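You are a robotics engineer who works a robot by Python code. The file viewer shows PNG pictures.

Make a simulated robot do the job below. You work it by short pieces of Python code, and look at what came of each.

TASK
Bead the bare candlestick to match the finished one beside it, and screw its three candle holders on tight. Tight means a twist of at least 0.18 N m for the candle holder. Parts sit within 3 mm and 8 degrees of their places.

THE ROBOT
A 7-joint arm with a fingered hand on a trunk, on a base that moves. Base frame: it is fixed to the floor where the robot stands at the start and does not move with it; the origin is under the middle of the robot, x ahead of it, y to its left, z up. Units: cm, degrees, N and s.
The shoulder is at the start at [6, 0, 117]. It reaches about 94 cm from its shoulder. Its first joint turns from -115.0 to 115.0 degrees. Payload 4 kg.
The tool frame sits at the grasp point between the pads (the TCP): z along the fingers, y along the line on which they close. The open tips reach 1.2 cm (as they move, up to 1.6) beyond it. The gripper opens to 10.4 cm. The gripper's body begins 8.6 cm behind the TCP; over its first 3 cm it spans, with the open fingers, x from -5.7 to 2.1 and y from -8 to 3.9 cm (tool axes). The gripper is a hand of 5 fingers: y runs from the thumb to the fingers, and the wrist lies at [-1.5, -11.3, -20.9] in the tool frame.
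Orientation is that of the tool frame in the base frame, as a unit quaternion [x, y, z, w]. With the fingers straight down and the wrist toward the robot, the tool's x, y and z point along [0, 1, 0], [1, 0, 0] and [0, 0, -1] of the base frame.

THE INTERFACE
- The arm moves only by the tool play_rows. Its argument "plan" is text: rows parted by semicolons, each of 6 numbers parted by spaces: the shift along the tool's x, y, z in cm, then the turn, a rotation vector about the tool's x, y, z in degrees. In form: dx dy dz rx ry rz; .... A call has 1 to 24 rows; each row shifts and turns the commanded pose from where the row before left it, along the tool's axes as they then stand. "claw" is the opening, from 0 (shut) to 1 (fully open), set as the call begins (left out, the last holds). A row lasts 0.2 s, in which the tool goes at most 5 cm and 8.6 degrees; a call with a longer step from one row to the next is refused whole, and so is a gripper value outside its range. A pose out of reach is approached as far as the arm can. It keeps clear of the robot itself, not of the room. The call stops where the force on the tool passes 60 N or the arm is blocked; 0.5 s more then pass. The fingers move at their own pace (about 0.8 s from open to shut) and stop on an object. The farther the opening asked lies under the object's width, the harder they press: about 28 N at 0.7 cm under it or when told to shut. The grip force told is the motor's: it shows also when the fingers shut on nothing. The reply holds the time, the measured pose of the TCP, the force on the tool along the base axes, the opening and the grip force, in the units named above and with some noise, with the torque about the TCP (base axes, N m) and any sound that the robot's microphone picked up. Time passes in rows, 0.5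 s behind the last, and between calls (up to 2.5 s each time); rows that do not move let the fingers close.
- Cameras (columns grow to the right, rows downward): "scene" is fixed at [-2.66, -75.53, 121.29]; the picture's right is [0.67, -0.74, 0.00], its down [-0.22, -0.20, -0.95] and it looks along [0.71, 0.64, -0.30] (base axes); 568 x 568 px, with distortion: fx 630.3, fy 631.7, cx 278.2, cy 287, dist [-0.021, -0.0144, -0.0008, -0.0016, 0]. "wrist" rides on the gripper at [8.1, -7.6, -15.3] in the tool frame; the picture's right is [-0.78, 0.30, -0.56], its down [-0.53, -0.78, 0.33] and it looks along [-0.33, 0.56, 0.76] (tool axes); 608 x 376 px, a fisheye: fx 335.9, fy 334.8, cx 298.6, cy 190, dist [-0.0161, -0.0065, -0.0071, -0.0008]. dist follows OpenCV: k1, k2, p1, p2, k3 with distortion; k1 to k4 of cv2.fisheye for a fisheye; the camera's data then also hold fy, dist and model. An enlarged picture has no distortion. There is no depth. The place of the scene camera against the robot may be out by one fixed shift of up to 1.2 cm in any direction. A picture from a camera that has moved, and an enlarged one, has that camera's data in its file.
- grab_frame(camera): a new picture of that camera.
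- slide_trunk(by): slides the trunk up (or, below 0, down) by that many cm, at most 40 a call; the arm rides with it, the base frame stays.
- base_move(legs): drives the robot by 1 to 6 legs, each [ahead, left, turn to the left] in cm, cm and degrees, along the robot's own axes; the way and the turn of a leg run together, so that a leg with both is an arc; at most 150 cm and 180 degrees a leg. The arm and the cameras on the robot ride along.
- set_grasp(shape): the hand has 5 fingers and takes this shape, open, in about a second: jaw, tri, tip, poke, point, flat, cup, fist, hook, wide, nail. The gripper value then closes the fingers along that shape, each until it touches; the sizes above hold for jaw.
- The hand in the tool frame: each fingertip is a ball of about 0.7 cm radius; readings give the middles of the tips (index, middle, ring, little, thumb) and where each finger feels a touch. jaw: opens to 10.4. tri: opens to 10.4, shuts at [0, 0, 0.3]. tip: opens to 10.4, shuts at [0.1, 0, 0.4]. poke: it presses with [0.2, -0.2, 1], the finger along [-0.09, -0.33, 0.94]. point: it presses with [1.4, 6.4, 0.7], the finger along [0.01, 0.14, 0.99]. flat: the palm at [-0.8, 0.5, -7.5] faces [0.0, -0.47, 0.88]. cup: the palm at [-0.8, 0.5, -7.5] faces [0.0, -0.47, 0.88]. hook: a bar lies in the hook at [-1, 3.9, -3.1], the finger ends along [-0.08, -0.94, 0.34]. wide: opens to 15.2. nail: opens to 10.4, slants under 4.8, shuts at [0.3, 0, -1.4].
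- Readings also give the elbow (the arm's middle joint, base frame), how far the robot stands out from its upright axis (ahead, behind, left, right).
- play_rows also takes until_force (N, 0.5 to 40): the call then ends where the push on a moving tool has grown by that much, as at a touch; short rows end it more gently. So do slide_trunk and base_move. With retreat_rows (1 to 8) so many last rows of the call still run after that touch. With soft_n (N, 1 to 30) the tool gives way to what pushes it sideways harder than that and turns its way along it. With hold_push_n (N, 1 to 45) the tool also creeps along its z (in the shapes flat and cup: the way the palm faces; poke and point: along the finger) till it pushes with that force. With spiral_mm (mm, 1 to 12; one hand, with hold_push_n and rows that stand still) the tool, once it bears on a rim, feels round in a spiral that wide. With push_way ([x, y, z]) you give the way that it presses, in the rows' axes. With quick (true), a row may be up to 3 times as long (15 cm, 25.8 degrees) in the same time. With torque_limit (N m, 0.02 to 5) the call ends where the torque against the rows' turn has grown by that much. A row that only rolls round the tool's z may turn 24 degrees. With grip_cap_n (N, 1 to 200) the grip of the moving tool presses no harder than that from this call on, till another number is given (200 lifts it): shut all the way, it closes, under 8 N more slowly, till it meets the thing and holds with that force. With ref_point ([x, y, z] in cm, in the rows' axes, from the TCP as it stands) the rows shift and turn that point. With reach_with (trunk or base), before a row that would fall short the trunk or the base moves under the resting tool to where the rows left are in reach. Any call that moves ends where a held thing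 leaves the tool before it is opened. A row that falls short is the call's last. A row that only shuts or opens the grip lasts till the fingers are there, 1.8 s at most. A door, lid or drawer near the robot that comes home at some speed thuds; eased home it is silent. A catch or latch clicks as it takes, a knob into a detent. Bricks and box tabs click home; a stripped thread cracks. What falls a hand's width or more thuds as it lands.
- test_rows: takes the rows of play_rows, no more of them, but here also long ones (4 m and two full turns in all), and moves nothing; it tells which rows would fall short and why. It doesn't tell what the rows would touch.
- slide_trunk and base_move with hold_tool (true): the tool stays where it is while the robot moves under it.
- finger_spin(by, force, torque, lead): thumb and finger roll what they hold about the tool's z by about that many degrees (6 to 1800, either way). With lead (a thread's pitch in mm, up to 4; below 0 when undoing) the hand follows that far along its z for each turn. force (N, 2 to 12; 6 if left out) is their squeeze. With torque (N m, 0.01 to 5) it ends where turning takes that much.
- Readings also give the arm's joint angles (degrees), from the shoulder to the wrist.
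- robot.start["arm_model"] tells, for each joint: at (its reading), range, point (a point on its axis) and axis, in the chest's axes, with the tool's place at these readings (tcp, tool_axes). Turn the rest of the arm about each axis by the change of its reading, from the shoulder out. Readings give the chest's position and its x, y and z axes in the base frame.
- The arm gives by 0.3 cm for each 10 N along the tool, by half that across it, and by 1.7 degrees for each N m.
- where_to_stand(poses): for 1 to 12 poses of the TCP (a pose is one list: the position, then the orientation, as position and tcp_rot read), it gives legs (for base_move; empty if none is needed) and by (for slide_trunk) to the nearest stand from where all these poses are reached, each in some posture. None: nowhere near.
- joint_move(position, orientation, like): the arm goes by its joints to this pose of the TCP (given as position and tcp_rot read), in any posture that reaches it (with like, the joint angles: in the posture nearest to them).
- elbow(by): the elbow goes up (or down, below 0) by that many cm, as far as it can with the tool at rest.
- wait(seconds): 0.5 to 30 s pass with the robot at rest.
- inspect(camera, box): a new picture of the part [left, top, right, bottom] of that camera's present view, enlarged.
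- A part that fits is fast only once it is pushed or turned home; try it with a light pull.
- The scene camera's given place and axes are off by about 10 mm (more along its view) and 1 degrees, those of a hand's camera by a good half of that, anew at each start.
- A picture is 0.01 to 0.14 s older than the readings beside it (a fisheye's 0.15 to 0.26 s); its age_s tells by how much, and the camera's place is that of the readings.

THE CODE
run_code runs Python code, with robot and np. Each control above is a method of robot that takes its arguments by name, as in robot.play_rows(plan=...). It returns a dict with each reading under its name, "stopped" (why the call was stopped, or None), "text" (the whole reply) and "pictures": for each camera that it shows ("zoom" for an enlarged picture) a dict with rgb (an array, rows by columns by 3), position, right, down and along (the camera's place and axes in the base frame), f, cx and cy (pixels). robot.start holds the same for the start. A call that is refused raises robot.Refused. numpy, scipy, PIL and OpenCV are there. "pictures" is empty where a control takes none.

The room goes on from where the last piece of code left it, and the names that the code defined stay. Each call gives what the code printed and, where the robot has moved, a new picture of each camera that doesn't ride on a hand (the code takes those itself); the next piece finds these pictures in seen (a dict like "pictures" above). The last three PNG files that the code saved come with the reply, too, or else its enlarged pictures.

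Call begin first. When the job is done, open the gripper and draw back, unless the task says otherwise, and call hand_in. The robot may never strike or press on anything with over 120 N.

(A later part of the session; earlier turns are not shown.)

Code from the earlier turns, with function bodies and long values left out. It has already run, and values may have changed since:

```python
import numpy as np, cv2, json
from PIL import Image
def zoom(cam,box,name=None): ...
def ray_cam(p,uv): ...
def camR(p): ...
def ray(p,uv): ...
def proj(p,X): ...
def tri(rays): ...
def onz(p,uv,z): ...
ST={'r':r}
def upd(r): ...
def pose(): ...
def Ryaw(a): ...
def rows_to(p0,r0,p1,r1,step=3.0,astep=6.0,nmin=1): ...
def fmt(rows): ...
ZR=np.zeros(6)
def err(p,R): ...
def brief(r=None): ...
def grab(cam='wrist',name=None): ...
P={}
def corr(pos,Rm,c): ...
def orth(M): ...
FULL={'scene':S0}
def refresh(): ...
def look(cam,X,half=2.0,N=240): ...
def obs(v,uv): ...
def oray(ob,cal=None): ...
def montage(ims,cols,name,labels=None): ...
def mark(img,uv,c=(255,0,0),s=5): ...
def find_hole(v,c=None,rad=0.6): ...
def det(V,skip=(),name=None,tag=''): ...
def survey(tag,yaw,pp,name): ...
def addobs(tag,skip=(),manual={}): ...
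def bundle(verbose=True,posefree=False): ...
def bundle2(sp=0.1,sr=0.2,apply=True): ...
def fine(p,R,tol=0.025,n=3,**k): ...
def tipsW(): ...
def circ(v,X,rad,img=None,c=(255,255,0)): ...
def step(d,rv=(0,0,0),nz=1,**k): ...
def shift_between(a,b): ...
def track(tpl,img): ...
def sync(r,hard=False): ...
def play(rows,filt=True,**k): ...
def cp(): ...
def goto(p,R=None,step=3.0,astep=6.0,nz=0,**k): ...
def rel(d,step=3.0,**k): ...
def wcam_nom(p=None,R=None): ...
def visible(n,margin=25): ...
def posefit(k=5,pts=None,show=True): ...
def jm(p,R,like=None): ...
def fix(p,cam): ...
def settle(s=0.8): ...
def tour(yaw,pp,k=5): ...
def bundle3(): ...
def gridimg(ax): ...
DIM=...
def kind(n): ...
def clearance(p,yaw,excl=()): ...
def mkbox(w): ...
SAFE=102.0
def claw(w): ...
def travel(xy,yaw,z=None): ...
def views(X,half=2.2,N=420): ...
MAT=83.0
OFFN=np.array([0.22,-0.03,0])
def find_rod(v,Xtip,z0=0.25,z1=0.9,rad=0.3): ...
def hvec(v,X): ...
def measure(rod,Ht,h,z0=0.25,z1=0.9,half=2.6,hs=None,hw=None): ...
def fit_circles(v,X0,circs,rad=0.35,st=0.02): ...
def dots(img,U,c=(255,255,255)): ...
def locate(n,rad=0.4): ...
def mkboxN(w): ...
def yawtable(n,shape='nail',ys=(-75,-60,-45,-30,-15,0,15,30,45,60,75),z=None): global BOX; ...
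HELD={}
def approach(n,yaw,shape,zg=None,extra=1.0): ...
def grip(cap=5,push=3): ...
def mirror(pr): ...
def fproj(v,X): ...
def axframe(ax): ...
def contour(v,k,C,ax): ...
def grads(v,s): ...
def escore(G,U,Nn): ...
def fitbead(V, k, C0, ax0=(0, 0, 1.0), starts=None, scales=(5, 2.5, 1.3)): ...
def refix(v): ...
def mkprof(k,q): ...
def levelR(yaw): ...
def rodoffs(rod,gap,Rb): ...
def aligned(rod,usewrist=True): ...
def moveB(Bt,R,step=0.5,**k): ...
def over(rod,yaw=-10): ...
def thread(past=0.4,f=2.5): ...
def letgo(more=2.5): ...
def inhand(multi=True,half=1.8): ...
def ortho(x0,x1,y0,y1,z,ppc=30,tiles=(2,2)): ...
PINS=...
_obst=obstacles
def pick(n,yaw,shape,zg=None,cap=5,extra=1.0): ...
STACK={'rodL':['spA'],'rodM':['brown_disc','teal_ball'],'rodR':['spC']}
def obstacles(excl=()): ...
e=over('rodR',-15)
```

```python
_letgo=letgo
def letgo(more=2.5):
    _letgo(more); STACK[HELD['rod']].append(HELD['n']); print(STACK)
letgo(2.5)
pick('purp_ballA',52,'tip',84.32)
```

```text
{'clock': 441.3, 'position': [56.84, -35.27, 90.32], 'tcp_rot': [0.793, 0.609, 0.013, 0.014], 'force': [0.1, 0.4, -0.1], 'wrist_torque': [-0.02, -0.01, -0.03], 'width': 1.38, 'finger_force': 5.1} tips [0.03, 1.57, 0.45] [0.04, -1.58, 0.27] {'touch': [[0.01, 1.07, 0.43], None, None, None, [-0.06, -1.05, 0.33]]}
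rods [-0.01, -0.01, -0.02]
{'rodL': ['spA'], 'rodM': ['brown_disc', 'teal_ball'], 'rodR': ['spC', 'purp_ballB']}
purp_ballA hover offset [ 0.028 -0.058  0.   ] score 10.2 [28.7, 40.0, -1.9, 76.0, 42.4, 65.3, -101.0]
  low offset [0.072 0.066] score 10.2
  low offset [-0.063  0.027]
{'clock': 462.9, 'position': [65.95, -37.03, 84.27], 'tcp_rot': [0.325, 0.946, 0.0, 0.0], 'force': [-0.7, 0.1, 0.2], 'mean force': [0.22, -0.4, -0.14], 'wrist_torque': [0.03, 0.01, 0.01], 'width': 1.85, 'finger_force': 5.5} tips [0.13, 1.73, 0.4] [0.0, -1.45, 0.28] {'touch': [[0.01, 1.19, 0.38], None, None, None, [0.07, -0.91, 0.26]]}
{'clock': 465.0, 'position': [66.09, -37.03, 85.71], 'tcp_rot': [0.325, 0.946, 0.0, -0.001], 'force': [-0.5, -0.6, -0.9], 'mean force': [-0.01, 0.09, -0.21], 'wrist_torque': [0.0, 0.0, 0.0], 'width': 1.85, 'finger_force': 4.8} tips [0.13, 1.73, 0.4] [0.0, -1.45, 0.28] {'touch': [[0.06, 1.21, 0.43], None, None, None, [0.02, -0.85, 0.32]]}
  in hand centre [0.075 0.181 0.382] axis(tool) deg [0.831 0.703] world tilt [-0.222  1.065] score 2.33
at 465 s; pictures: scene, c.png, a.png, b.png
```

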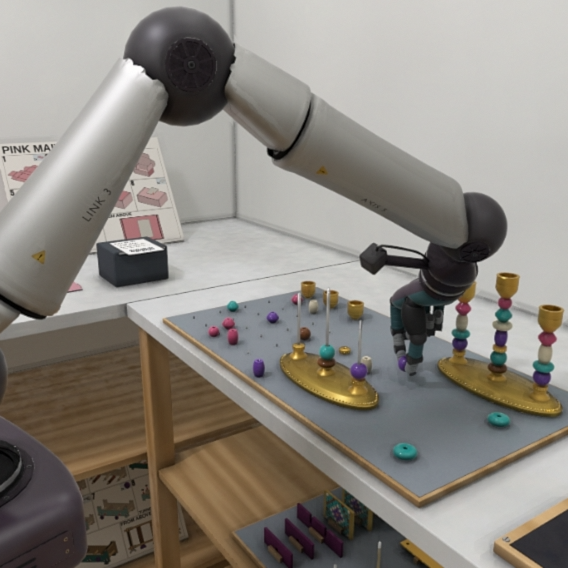

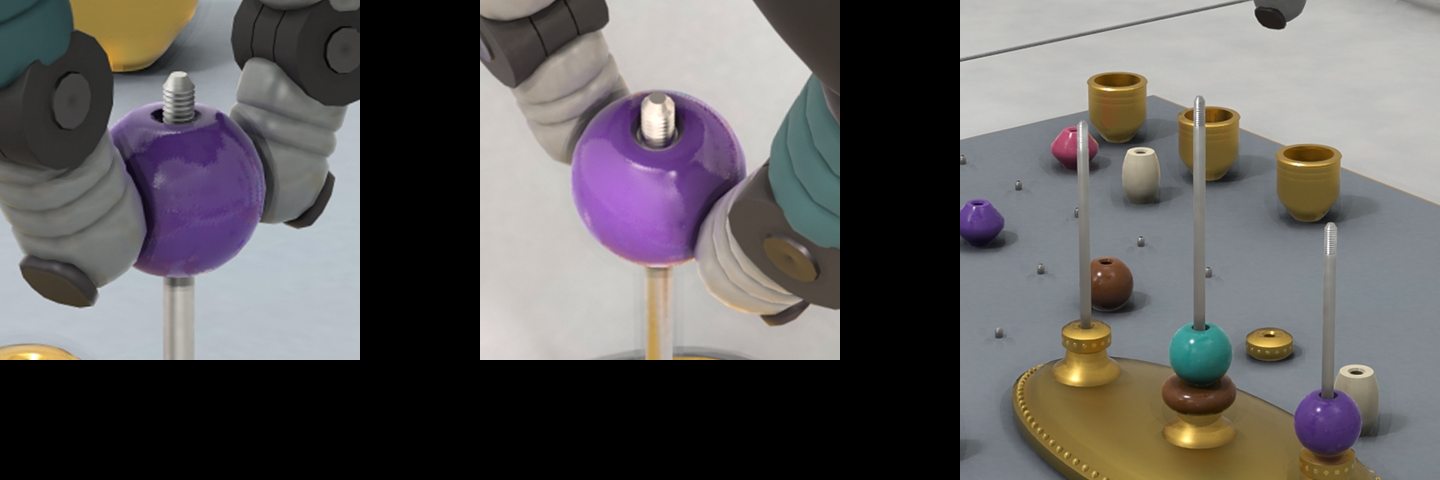

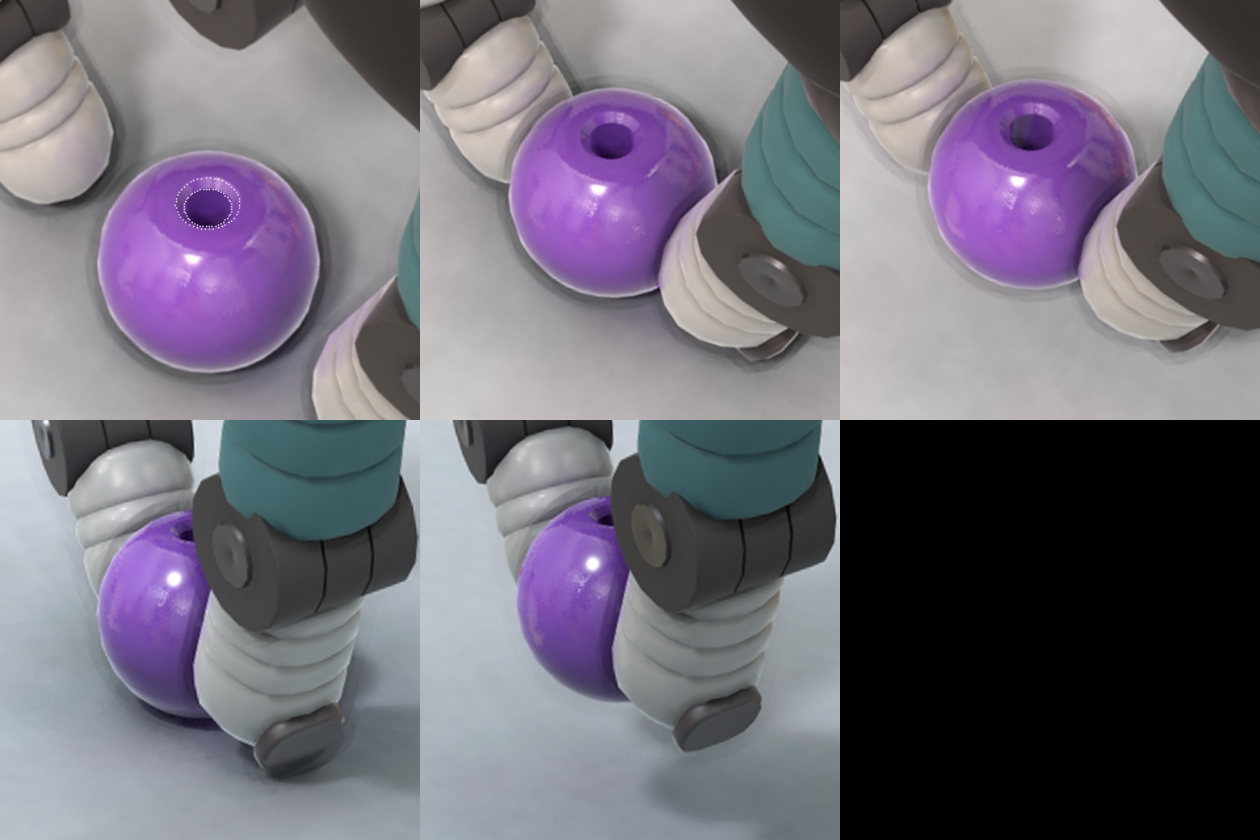

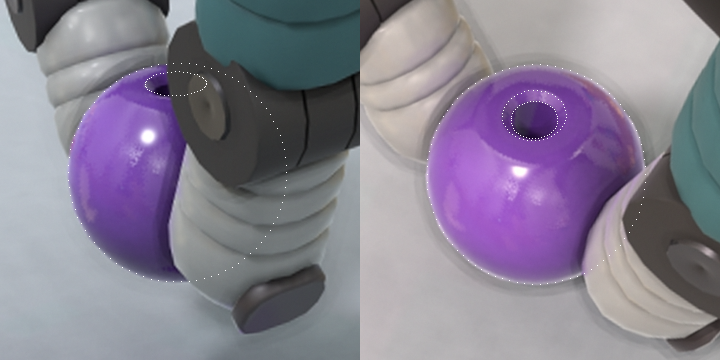

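```python
e=over('rodL',-5)
if e<0.08: print(thread())
```

```text
[-1.9, 5.1, -7.9, 107.5, 3.7, 29.8, -3.1] 1.72
  in hand centre [0.106 0.136 0.374] axis(tool) deg [ 0.314 -0.74 ] world tilt [-1.482 -0.389] score 3.21
  gap 2.01 rod offs [(-0.01, 101), (0.055, 62)] xy err [0.031 0.068]
  in hand centre [0.115 0.137 0.361] axis(tool) deg [ 0.355 -0.082] world tilt [ 0.659 -0.016] score 3.09
  gap 0.41 rod offs [(-0.01, 98), (0.08, 84)] xy err [0.01  0.025]
{'clock': 481.6, 'position': [60.14, -22.53, 92.98], 'tcp_rot': [0.736, 0.677, -0.003, -0.009], 'force': [-0.1, 0.2, -0.4], 'mean force': [0.34, -0.23, -0.16], 'wrist_torque': [0.03, -0.01, 0.0], 'width': 1.79, 'finger_force': 4.8} tips [0.13, 1.73, 0.4] [0.04, -1.36, 0.32] {'touch': [[0.1, 1.2, 0.34], None, None, None, [0.12, -0.87, 0.34]]}
  went down 2.63 of 2.74
True
at 482 s; pictures: scene, b.png, c.png
```

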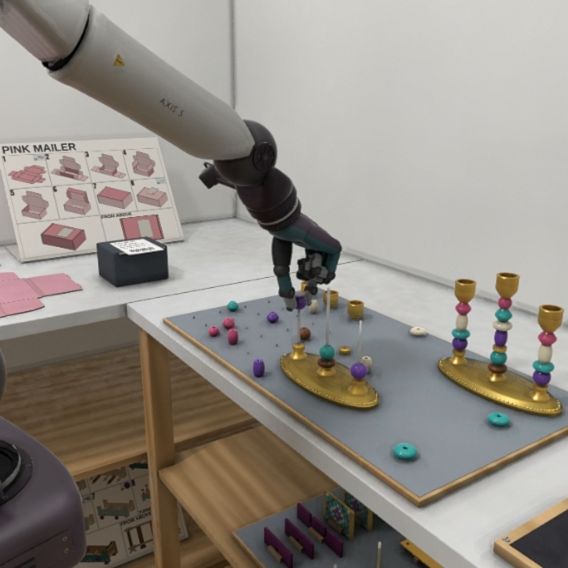

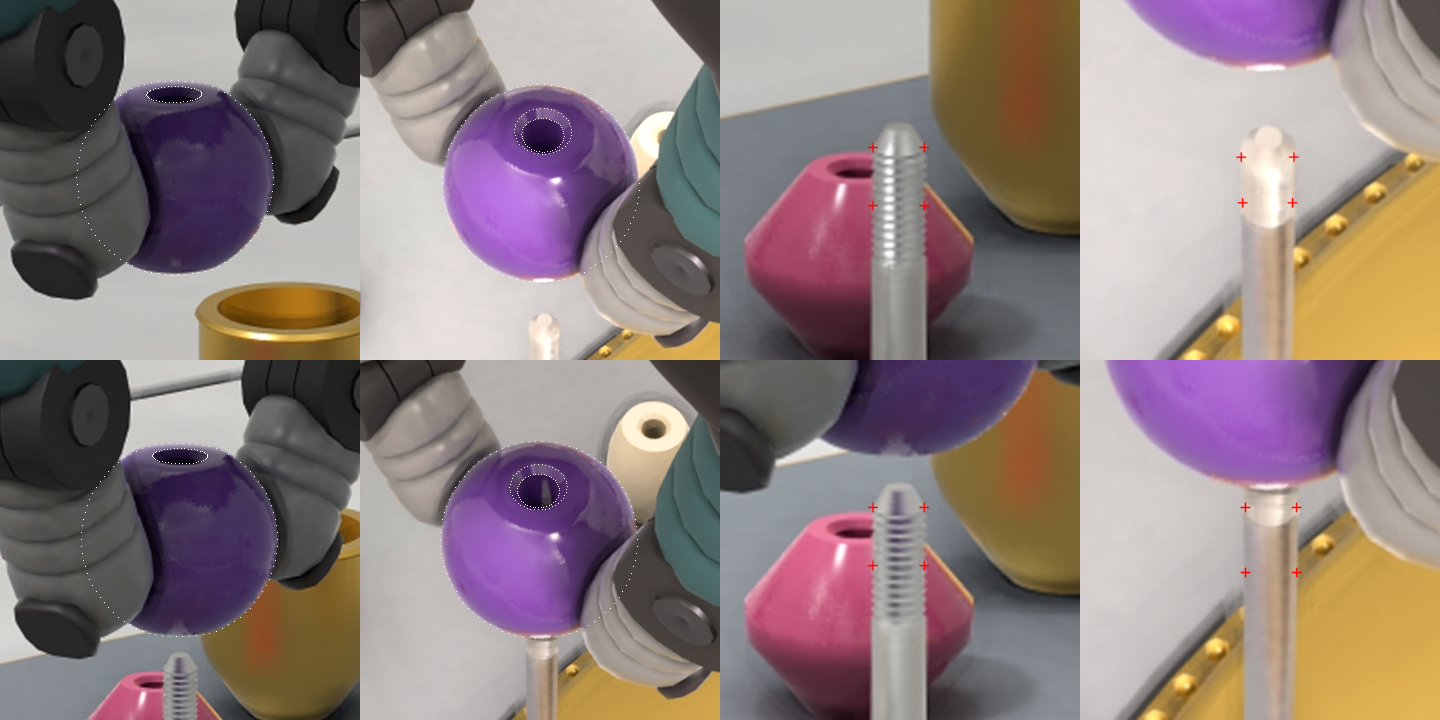

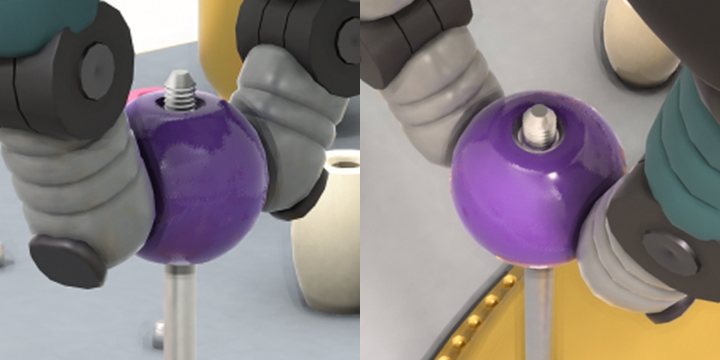

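```python
letgo(2.0)
for q,s_ in[('teal_discA','nail'),('teal_discB','nail')]: yawtable(q,s_,ys=(-75,-60,-45,-30,-15,0,15,30,45,60,75,90))
pick('teal_discA',5,'nail')
```

```text
{'clock': 483.5, 'position': [60.23, -22.4, 91.03], 'tcp_rot': [0.736, 0.677, -0.003, -0.009], 'force': [1.6, 0.7, -0.6], 'wrist_torque': [-0.01, 0.03, 0.01], 'width': 1.79, 'finger_force': 4.9} tips [0.13, 1.73, 0.4] [0.04, -1.36, 0.32] {'touch': [[0.11, 1.17, 0.38], None, None, None, [0.19, -0.92, 0.27]]}
rods [-0.01, -0.01, -0.02]
{'rodL': ['spA', 'purp_ballA'], 'rodM': ['brown_disc', 'teal_ball'], 'rodR': ['spC', 'purp_ballB']}
teal_discA nail -75:3.1 rodR| -60:3.2 rodR| -45:4.2 rodR| -30:6.6 rodR| -15:8.3 teal_discB| 0:7.7 base| 15:6.8 teal_discB| 30:6.2 teal_discB| 45:6.0 base| 60:6.0 base| 75:5.8 base| 90:4.7 base|
teal_discB nail -75:1.3 finL| -60:1.9 fbase| -45:0.9 fbase| -30:0.3 fbase| -15:-0.1 fbase| 0:-0.1 fbase| 15:-0.1 fbase| 30:-0.5 finR| 45:-0.4 finR| 60:0.4 finR| 75:0.7 finR| 90:0.5 finR|
teal_discA hover offset [-0.045 -0.013  0.   ] score 9.9 [31.8, 23.3, -20.5, 110.6, 63.2, 42.4, -101.2]
  low offset [0.013 0.015] score 10.2
{'clock': 507.3, 'position': [49.91, -46.81, 82.2], 'tcp_rot': [0.676, 0.737, 0.0, -0.002], 'force': [-0.8, -0.8, 3.3], 'mean force': [-0.12, -0.43, 3.24], 'wrist_torque': [0.0, -0.04, -0.02], 'width': 1.95, 'finger_force': 4.9} tips [0.29, 1.46, -1.43] [0.21, -2.05, -1.48] {'touch': [[0.45, 1.05, -1.09], None, None, None, [0.35, -1.52, -1.39]]}
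{'clock': 509.2, 'position': [49.93, -46.66, 83.77], 'tcp_rot': [0.676, 0.737, 0.0, -0.002], 'force': [-0.2, -0.6, 0.5], 'mean force': [0.04, -0.15, 0.02], 'wrist_torque': [-0.01, 0.03, 0.02], 'width': 1.89, 'finger_force': 4.7} tips [0.31, 1.46, -1.28] [0.21, -2.05, -1.48] {'touch': [[0.29, 0.92, -1.19], None, None, None, [0.26, -1.49, -1.43]]}
  in hand centre [ 0.322 -0.416 -1.276] axis(tool) deg [-1.075  2.826] world tilt [ 3.077 -0.982] score 2.84
at 509 s; pictures: scene, c.png, a.png, b.png
```

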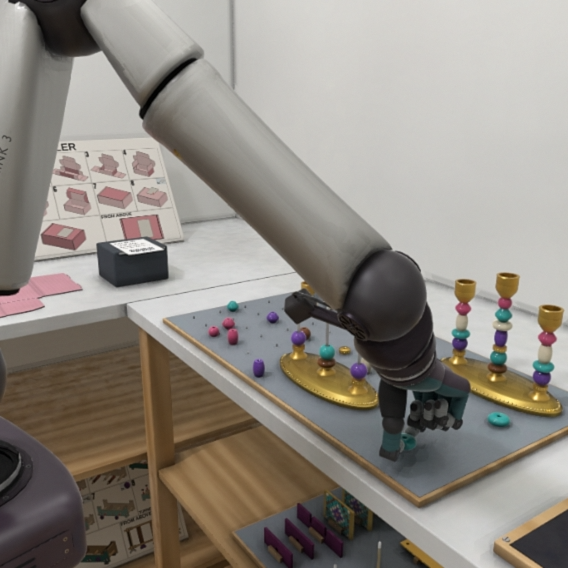

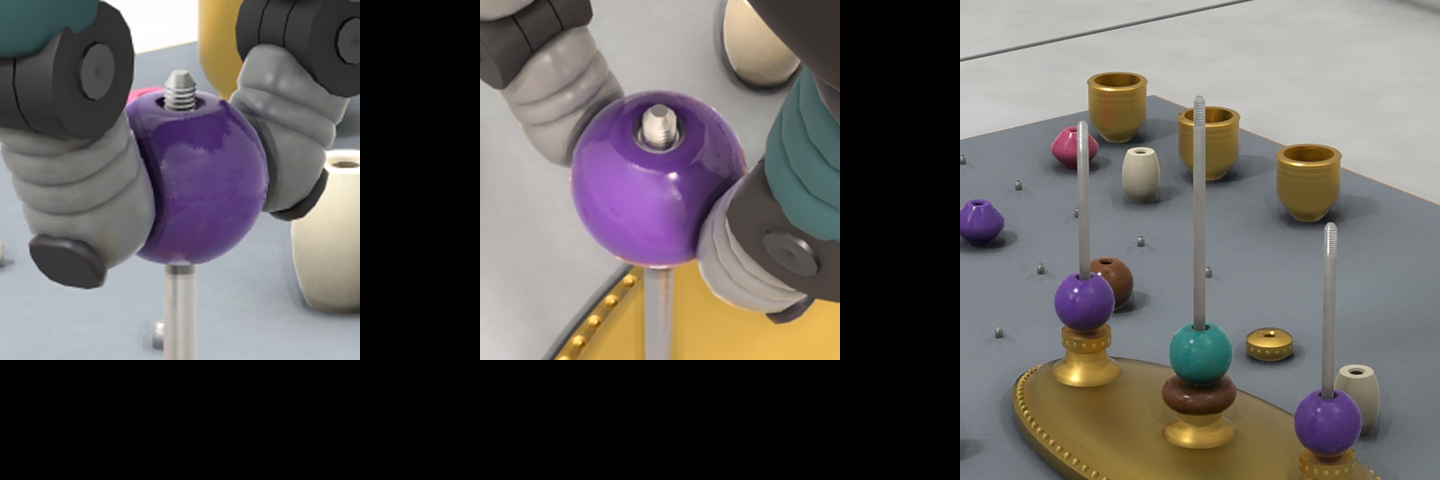

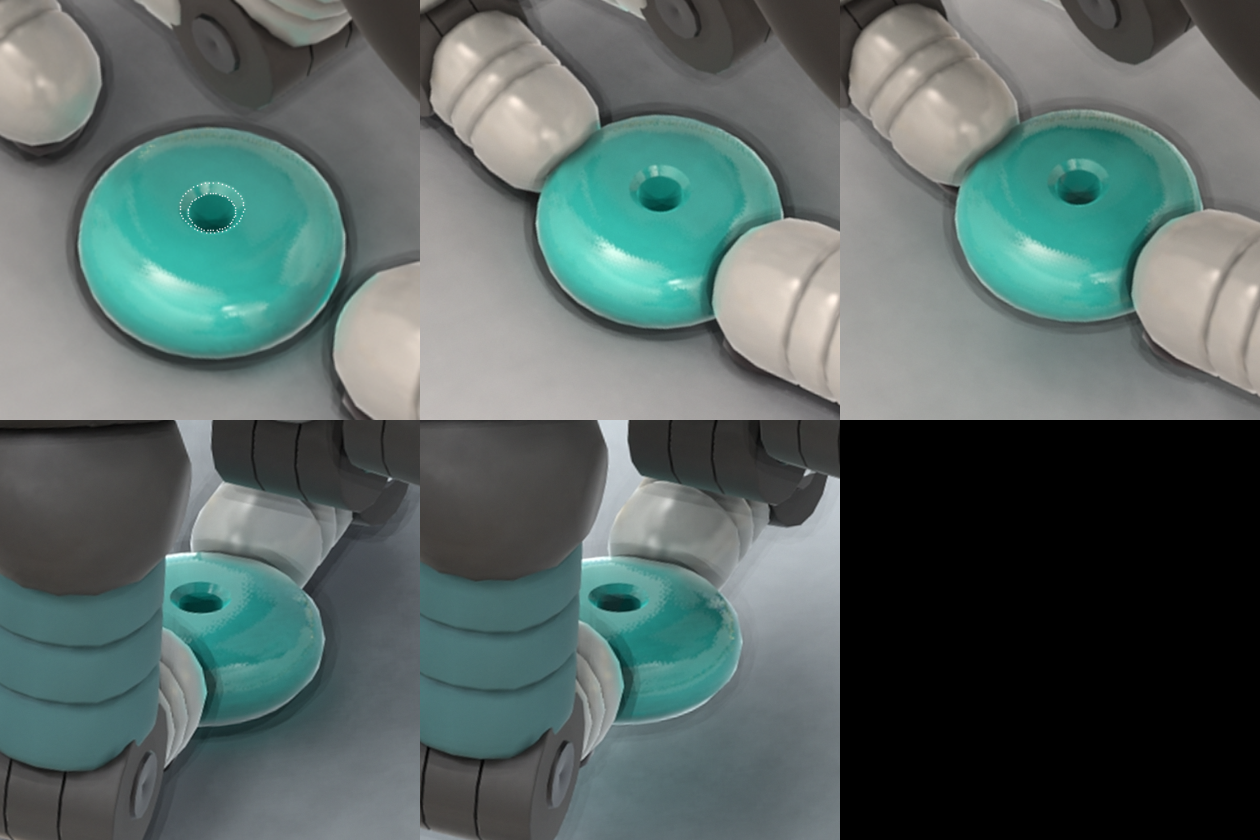

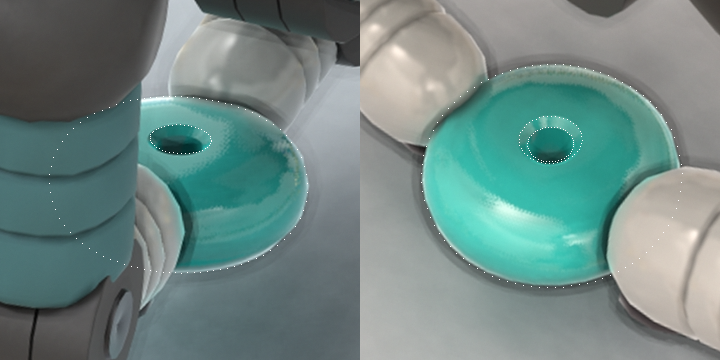

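```python
e=over('rodL',-5)
if e<0.08: print(thread())
```

```text
[0.6, 6.6, -4.6, 110.4, -0.3, 23.0, -0.2] 1.91
  in hand centre [ 0.25  -0.348 -1.103] axis(tool) deg [0.446 1.294] world tilt [-1.394  1.649] score 3.25
  gap 1.83 rod offs [(-0.01, 103), (0.05, 60)] xy err [ 0.127 -0.072]
  in hand centre [ 0.172 -0.327 -1.057] axis(tool) deg [1.358 0.784] world tilt [-0.428  0.954] score 3.14
  gap 0.35 rod offs [(-0.29, 89), (0.295, 77)] xy err [ 0.382 -0.149]
  in hand centre [ 0.171 -0.332 -1.063] axis(tool) deg [1.473 0.749] world tilt [-0.453  1.071] score 3.13
  gap 0.36 rod offs [(-0.01, 88), (0.07, 75)] xy err [-0.257  0.036]
  in hand centre [ 0.185 -0.344 -1.083] axis(tool) deg [1.174 0.662] world tilt [-0.566  0.781] score 3.03
  gap 0.38 rod offs [(-0.295, 85), (0.05, 73)] xy err [ 0.089 -0.209]
at 523 s; pictures: scene, b.png
```

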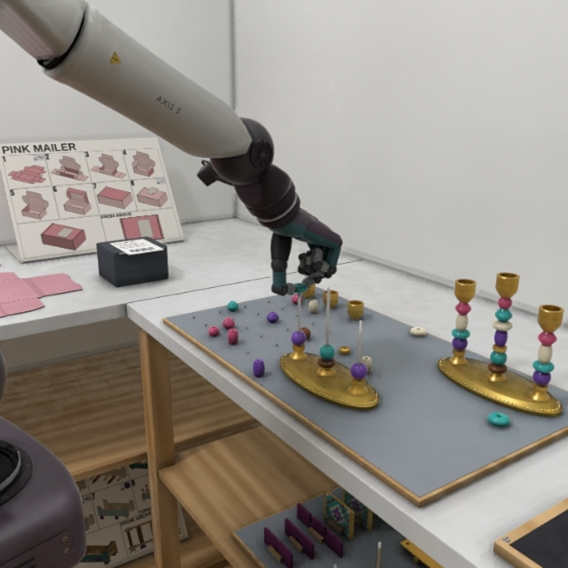

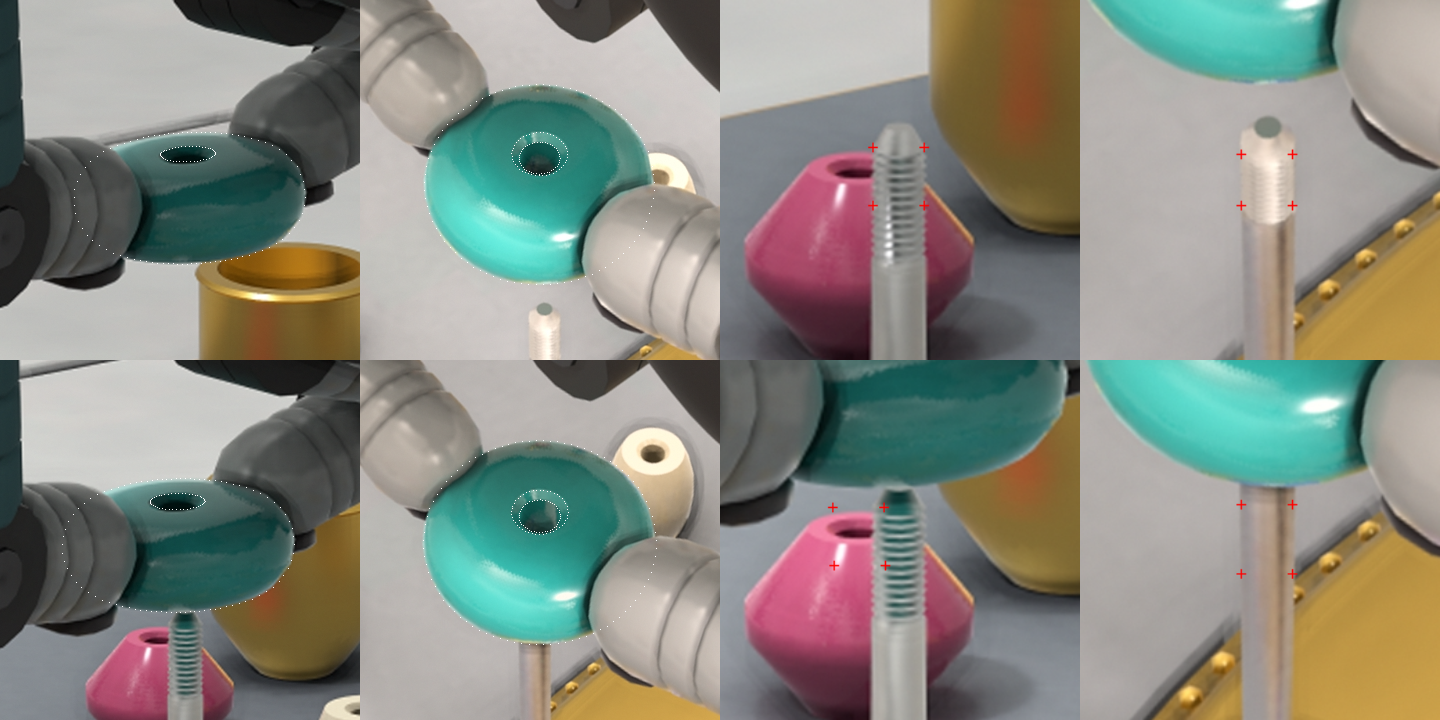

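```python
def rodoffs(rod,gap,Rb):
    out=[]
    v=look('scene',P[rod]-[0,0,0.4],1.3,260); out.append((hvec(v,P[rod]),*find_rod(v,P[rod],0.3,1.6,0.1),v,0.3,1.2))
    z0=max(0.25,Rb*1.45+0.25-gap); z1=z0+(0.65 if z0<0.3 else 0.9)
    v=look('wrist',P[rod]-[0,0,(z0+z1)/2],1.3,260); out.append((hvec(v,P[rod]),*find_rod(v,P[rod],z0,z1,0.16),v,z0,z1))
    return out
def realign(rod):
    e,gap,B,ims2=aligned(rod)
    for i in range(3):
        if np.linalg.norm(e)<0.06: break
        rel(np.r_[-0.75*e,0],filt=False); settle(); e,gap,B,ims2=aligned(rod)
    HELD.update(e=e,gap=gap,rod=rod); montage(ims2,4,'b.png'); return np.linalg.norm(e)
e=realign('rodL')
if e<0.08: print(thread())
```

```text
in hand centre [ 0.185 -0.343 -1.082] axis(tool) deg [1.213 0.686] world tilt [-0.539  0.817] score 3.07
  gap 0.38 rod offs [(-0.005, 114), (0.05, 73)] xy err [-0.093  0.016]
  in hand centre [ 0.189 -0.294 -1.035] axis(tool) deg [1.359 2.35 ] world tilt [1.133 0.818] score 3.20
  gap 0.33 rod offs [(-0.005, 114), (-0.015, 75)] xy err [-0.037 -0.037]
{'clock': 528.4, 'position': [60.82, -22.58, 91.94], 'tcp_rot': [0.737, 0.676, 0.011, 0.008], 'force': [-0.6, 0.4, -0.9], 'mean force': [-0.18, 0.13, -0.19], 'wrist_torque': [-0.02, 0.01, 0.01], 'width': 1.95, 'finger_force': 4.8} tips [0.3, 1.31, -1.32] [0.17, -2.13, -1.49] {'touch': [[0.38, 0.87, -1.3], None, None, None, [0.23, -1.57, -1.34]]}
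  went down 1.74 of 1.74
True
at 528 s; pictures: scene, b.png, c.png
```

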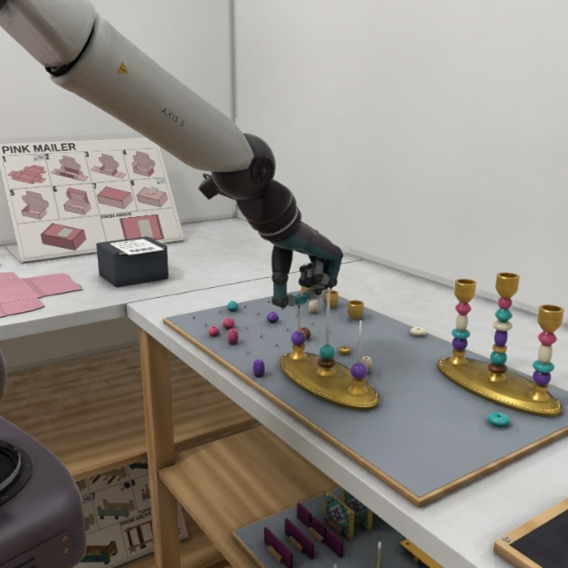

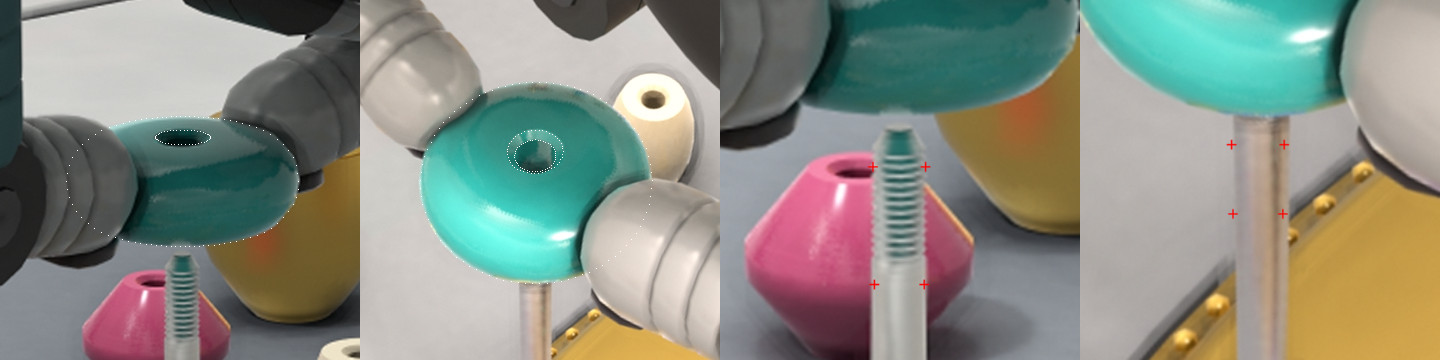

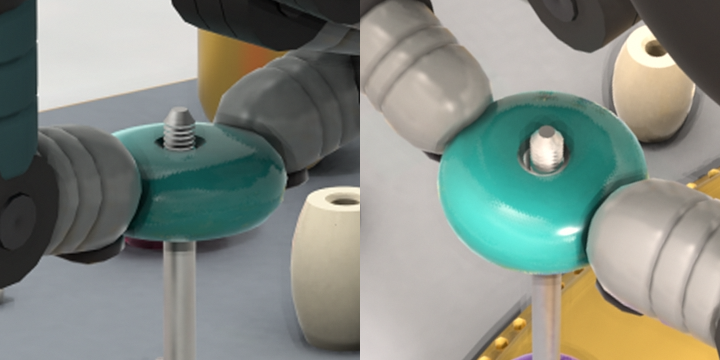

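```python
letgo(1.5)
pick('teal_discB',-58,'nail')
```

```text
{'clock': 529.9, 'position': [60.84, -22.56, 90.39], 'tcp_rot': [0.737, 0.676, 0.011, 0.008], 'force': [0.2, -0.5, -0.1], 'wrist_torque': [0.01, 0.0, 0.0], 'width': 1.95, 'finger_force': 4.9} tips [0.3, 1.31, -1.32] [0.17, -2.13, -1.49] {'touch': [[0.25, 0.95, -1.17], None, None, None, [0.15, -1.55, -1.37]]}
rods [-0.01, -0.01, -0.02]
{'rodL': ['spA', 'purp_ballA', 'teal_discA'], 'rodM': ['brown_disc', 'teal_ball'], 'rodR': ['spC', 'purp_ballB']}
teal_discB hover offset [ 0.019 -0.082  0.   ] score 10.3 [11.0, 36.4, -23.8, 91.1, -11.5, 22.9, 40.9]
  low offset [-0.052  0.038] score 10.4
  low offset [0.01  0.081]
{'clock': 551.8, 'position': [63.23, -51.5, 82.33], 'tcp_rot': [0.961, 0.277, 0.002, 0.001], 'force': [-0.3, 0.4, 3.8], 'mean force': [-0.11, -0.35, 3.36], 'wrist_torque': [-0.02, -0.01, -0.05], 'width': 1.95, 'finger_force': 4.8} tips [0.36, 1.33, -1.4] [0.19, -2.11, -1.46] {'touch': [[0.43, 1.1, -1.0], None, None, None, [0.15, -1.45, -1.37]]}
{'clock': 553.6, 'position': [63.29, -51.5, 83.81], 'tcp_rot': [0.961, 0.277, 0.001, 0.0], 'force': [1.0, 0.2, -0.3], 'mean force': [-0.26, 0.02, -0.13], 'wrist_torque': [-0.01, 0.0, 0.01], 'width': 1.89, 'finger_force': 4.8} tips [0.3, 1.37, -1.32] [0.19, -2.11, -1.46] {'touch': [[0.39, 0.9, -1.22], None, None, None, [0.15, -1.5, -1.45]]}
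  in hand centre [ 0.298 -0.329 -1.09 ] axis(tool) deg [0.709 2.922] world tilt [ 1.904 -2.05 ] score 3.16
at 554 s; pictures: scene, c.png, a.png, b.png
```

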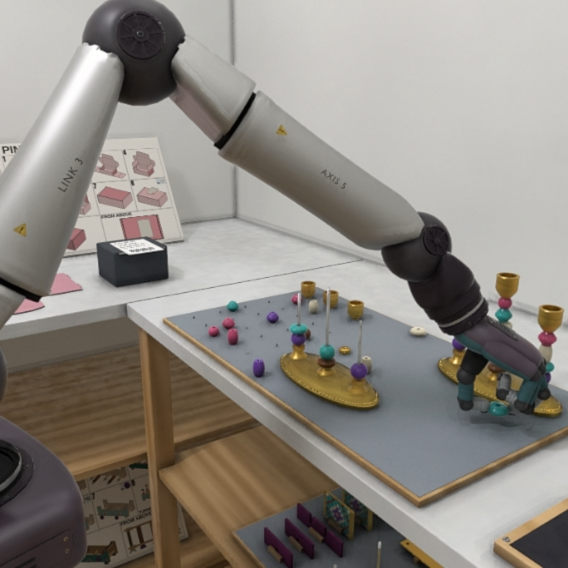

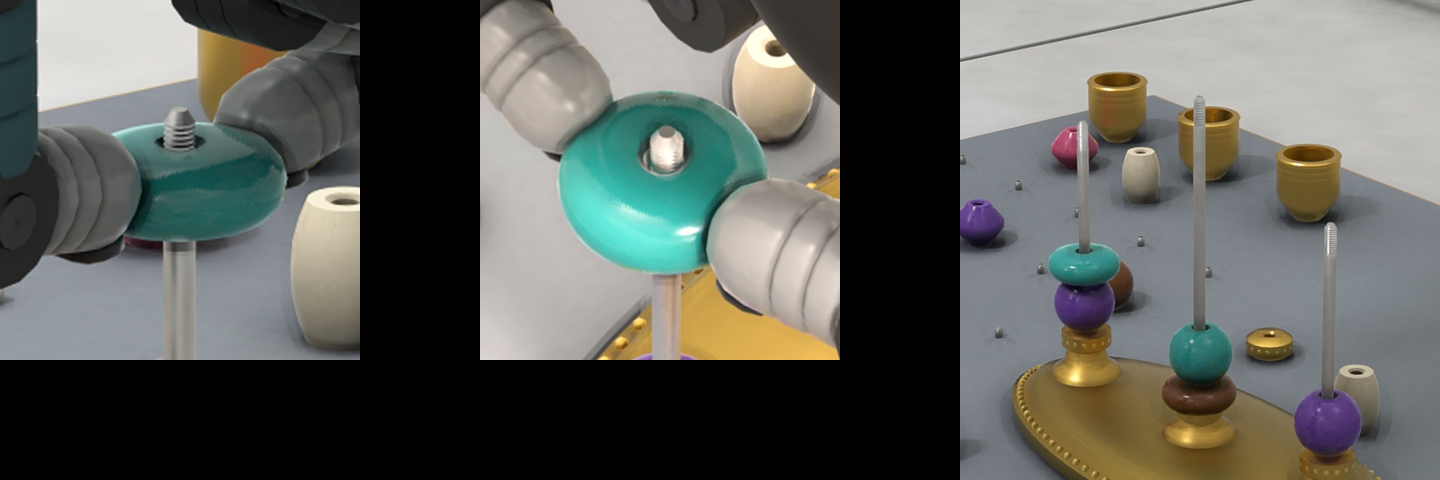

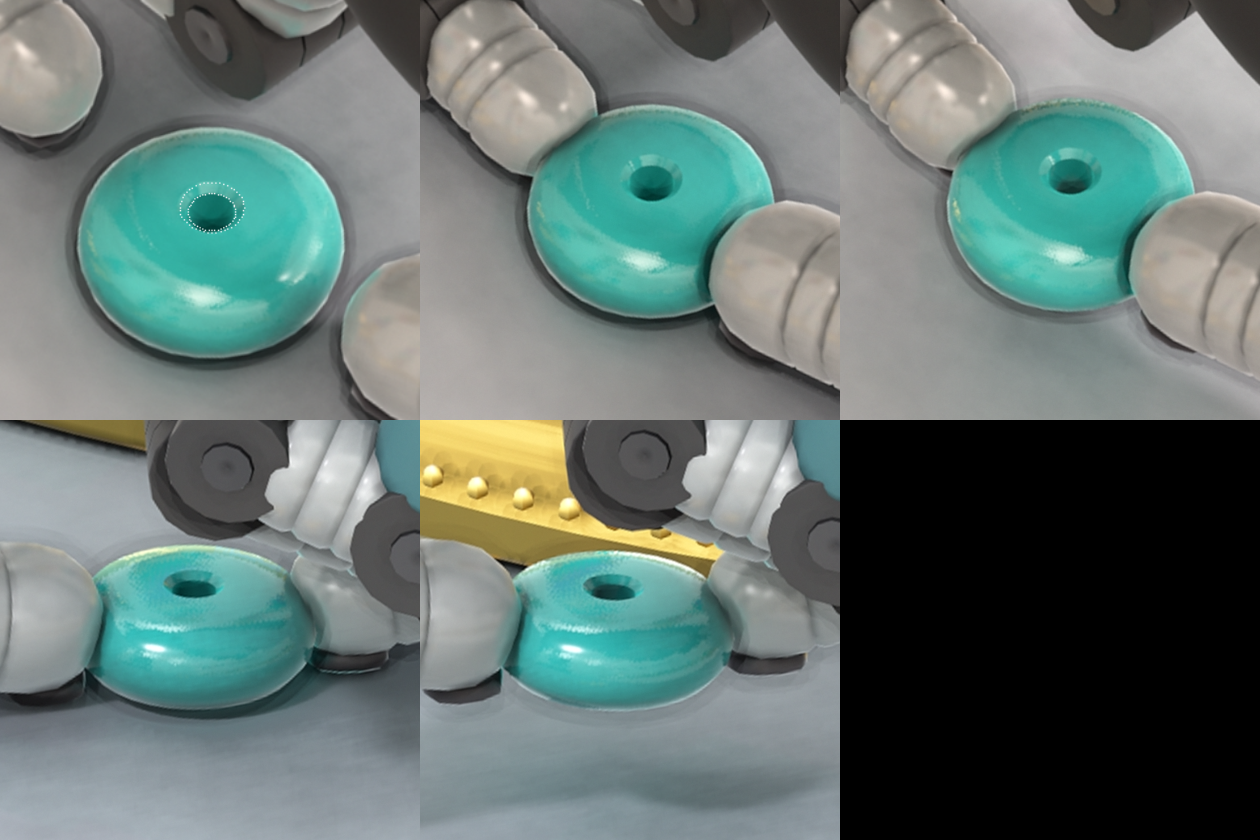

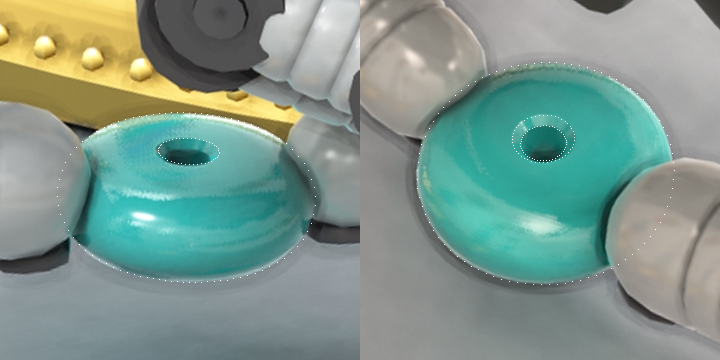

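```python
e=over('rodR',-10)
if e<0.08: print(thread())
yawtable('cream_barB','tip',ys=(45,52,60,67,75,82,90),z=84.55)
```

```text
[20.8, 6.1, -5.2, 110.6, 25.2, 26.6, -34.3] 1.92
  in hand centre [ 0.302 -0.357 -1.108] axis(tool) deg [0.992 1.926] world tilt [-0.932  0.452] score 3.06
  gap 2.02 rod offs [(-0.02, 47), (0.0, 68)] xy err [-0.007 -0.012]
  in hand centre [ 0.285 -0.343 -1.079] axis(tool) deg [0.587 1.664] world tilt [-1.261  0.099] score 3.13
  gap 0.37 rod offs [(-0.03, 56), (0.01, 67)] xy err [ 0.029 -0.018]
{'clock': 569.1, 'position': [57.42, -35.57, 91.81], 'tcp_rot': [0.766, 0.642, 0.022, 0.017], 'force': [-1.3, -0.7, 0.5], 'mean force': [-0.1, -0.23, -0.06], 'wrist_torque': [-0.01, 0.0, 0.01], 'width': 1.92, 'finger_force': 4.5} tips [0.37, 1.43, -1.44] [0.19, -2.11, -1.46] {'touch': [[0.3, 0.89, -1.27], None, None, None, [0.25, -1.52, -1.31]]}
  went down 1.88 of 1.78
True
cream_barB tip 45:0.5 base| 52:0.7 base| 60:1.0 base| 67:1.4 base| 75:1.6 base| 82:1.4 base| 90:0.9 base|
at 569 s; pictures: scene, b.png, c.png
```

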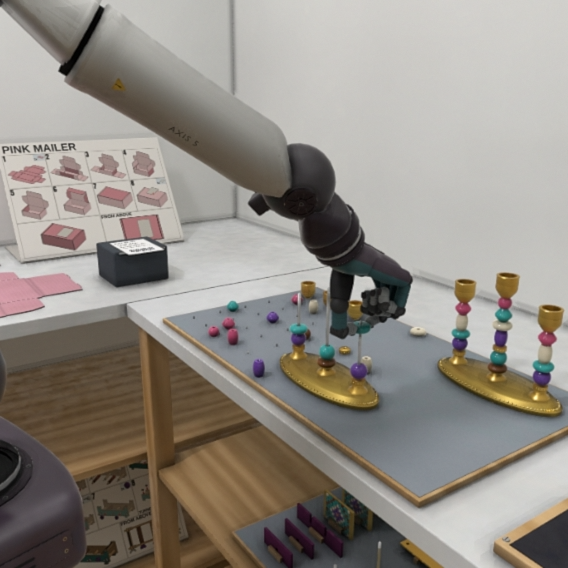

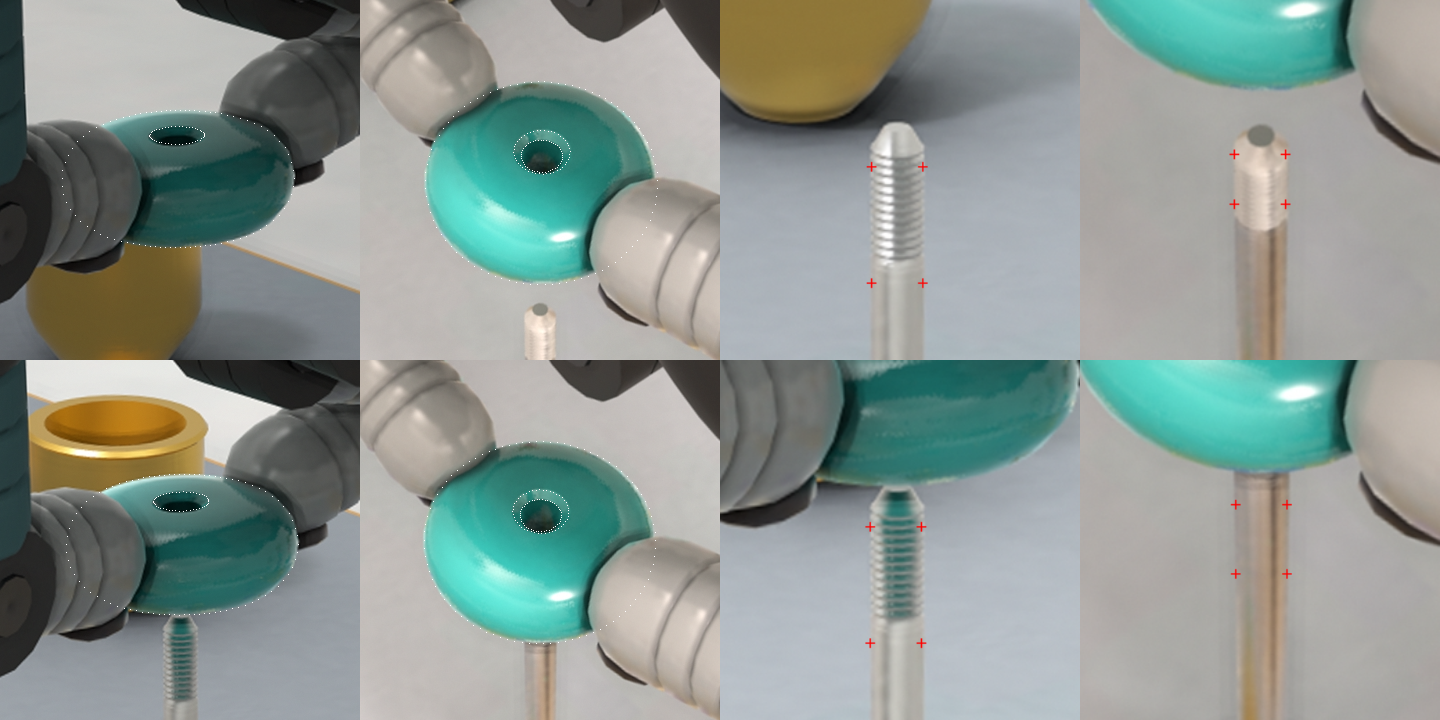

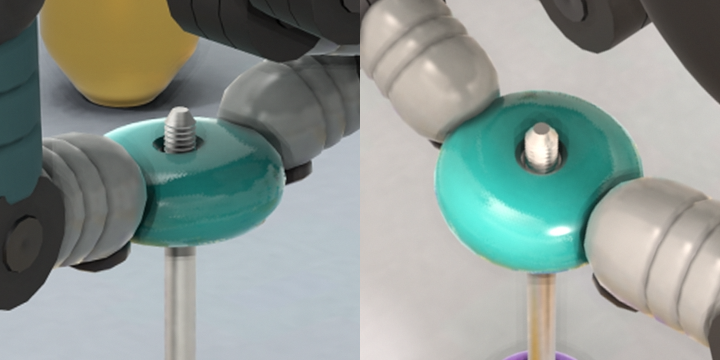

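```python
letgo(1.5)
import inspect as _insp
OFFT=np.array([0.02,0.08,0])
def approach(n,yaw,shape,zg=None,extra=1.0):
    d,h=DIM[kind(n)]
    if cp()[0][2]<SAFE-0.05: goto([*cp()[0][:2],SAFE],step=1.5,filt=False)
    if ST['r']['shape']!=shape: upd(robot.set_grasp(shape=shape))
    play([ZR]*2,claw=claw(d+extra))
    R=Ryaw(yaw); off=OFFN if shape=='nail' else OFFT; low=-0.65 if shape=='nail' else 1.22
    zg=zg or MAT+low+0.2
    T=P[n]-R.apply(off); travel(T,yaw); jm([*T[:2],SAFE],R)
    zh=MAT+h+low+0.9
    r=goto([*T[:2],zh+3],step=2.0,until_force=4,filt=False)
    if r['stopped']: raise RuntimeError('contact on approach')
    r=goto([*T[:2],zh],step=0.8,until_force=4,filt=False)
    if r['stopped']: raise RuntimeError('contact on approach')
    settle(); X,im,sc=locate(n); print(n,'hover offset',X-P[n],'score %.1f'%sc,ST['r']['joint angles'])
    if sc<7.5 or np.linalg.norm(X-P[n])>0.35:
        Image.fromarray(im).save('a.png'); Image.fromarray(FULL['wrist']['rgb']).save('b.png'); raise RuntimeError('bead not where expected')
    T=X-R.apply(off)
    r=goto([*T[:2],zg],step=0.35,until_force=4,filt=False)
    if r['stopped']: raise RuntimeError('contact on descent')
    settle(); X2,im2,sc=locate(n); e=(X2-R.apply(off)-cp()[0])[:2]; print('  low offset',e,'score %.1f'%sc)
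    if 0.06<np.linalg.norm(e)<0.35 and sc>7.5:
        rel(np.r_[0.6*e,0],filt=False); settle(); X2,im2,sc=locate(n); print('  low offset',(X2-R.apply(off)-cp()[0])[:2])
    HELD.update(n=n,shape=shape,X=X2,im=im2,yaw=yaw)
pick('cream_barB',72,'tip',84.5)
```

```text
{'clock': 570.6, 'position': [57.31, -35.42, 90.4], 'tcp_rot': [0.767, 0.641, 0.022, 0.016], 'force': [-0.4, -0.3, -0.3], 'wrist_torque': [-0.04, -0.02, -0.03], 'width': 1.85, 'finger_force': 4.8} tips [0.29, 1.36, -1.25] [0.07, -2.14, -1.49] {'touch': [[0.26, 0.87, -1.28], None, None, None, [0.16, -1.51, -1.24]]}
rods [-0.01, -0.01, -0.02]
{'rodL': ['spA', 'purp_ballA', 'teal_discA'], 'rodM': ['brown_disc', 'teal_ball'], 'rodR': ['spC', 'purp_ballB', 'teal_discB']}
cream_barB hover offset [0.013 0.028 0.   ] score 9.9 [29.9, 40.2, 8.1, 75.3, 33.4, 71.9, -108.1]
  low offset [-0.076 -0.013] score 10.2
  low offset [ 0.024 -0.002]
{'clock': 598.9, 'position': [64.57, -31.38, 84.5], 'tcp_rot': [0.157, 0.988, -0.001, -0.001], 'force': [0.3, -0.4, -0.3], 'mean force': [0.12, -0.24, 0.16], 'wrist_torque': [-0.01, 0.02, 0.0], 'width': 0.96, 'finger_force': 4.9} tips [0.15, 1.18, 0.41] [-0.01, -1.5, 0.3] {'touch': [[-0.03, 0.69, 0.34], None, None, None, [0.18, -0.91, 0.37]]}
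{'clock': 600.9, 'position': [64.59, -31.38, 86.02], 'tcp_rot': [0.157, 0.988, -0.001, -0.001], 'force': [-0.4, 0.0, -0.2], 'mean force': [-0.14, -0.05, -0.2], 'wrist_torque': [-0.01, 0.02, 0.01], 'width': 0.96, 'finger_force': 4.9} tips [0.15, 1.18, 0.41] [-0.01, -1.5, 0.3] {'touch': [[0.03, 0.77, 0.43], None, None, None, [0.04, -0.9, 0.42]]}
  in hand centre [-0.096  0.006  0.648] axis(tool) deg [-0.242 -1.088] world tilt [-0.106 -1.109] score 2.44
at 601 s; pictures: scene, c.png, a.png, b.png
```

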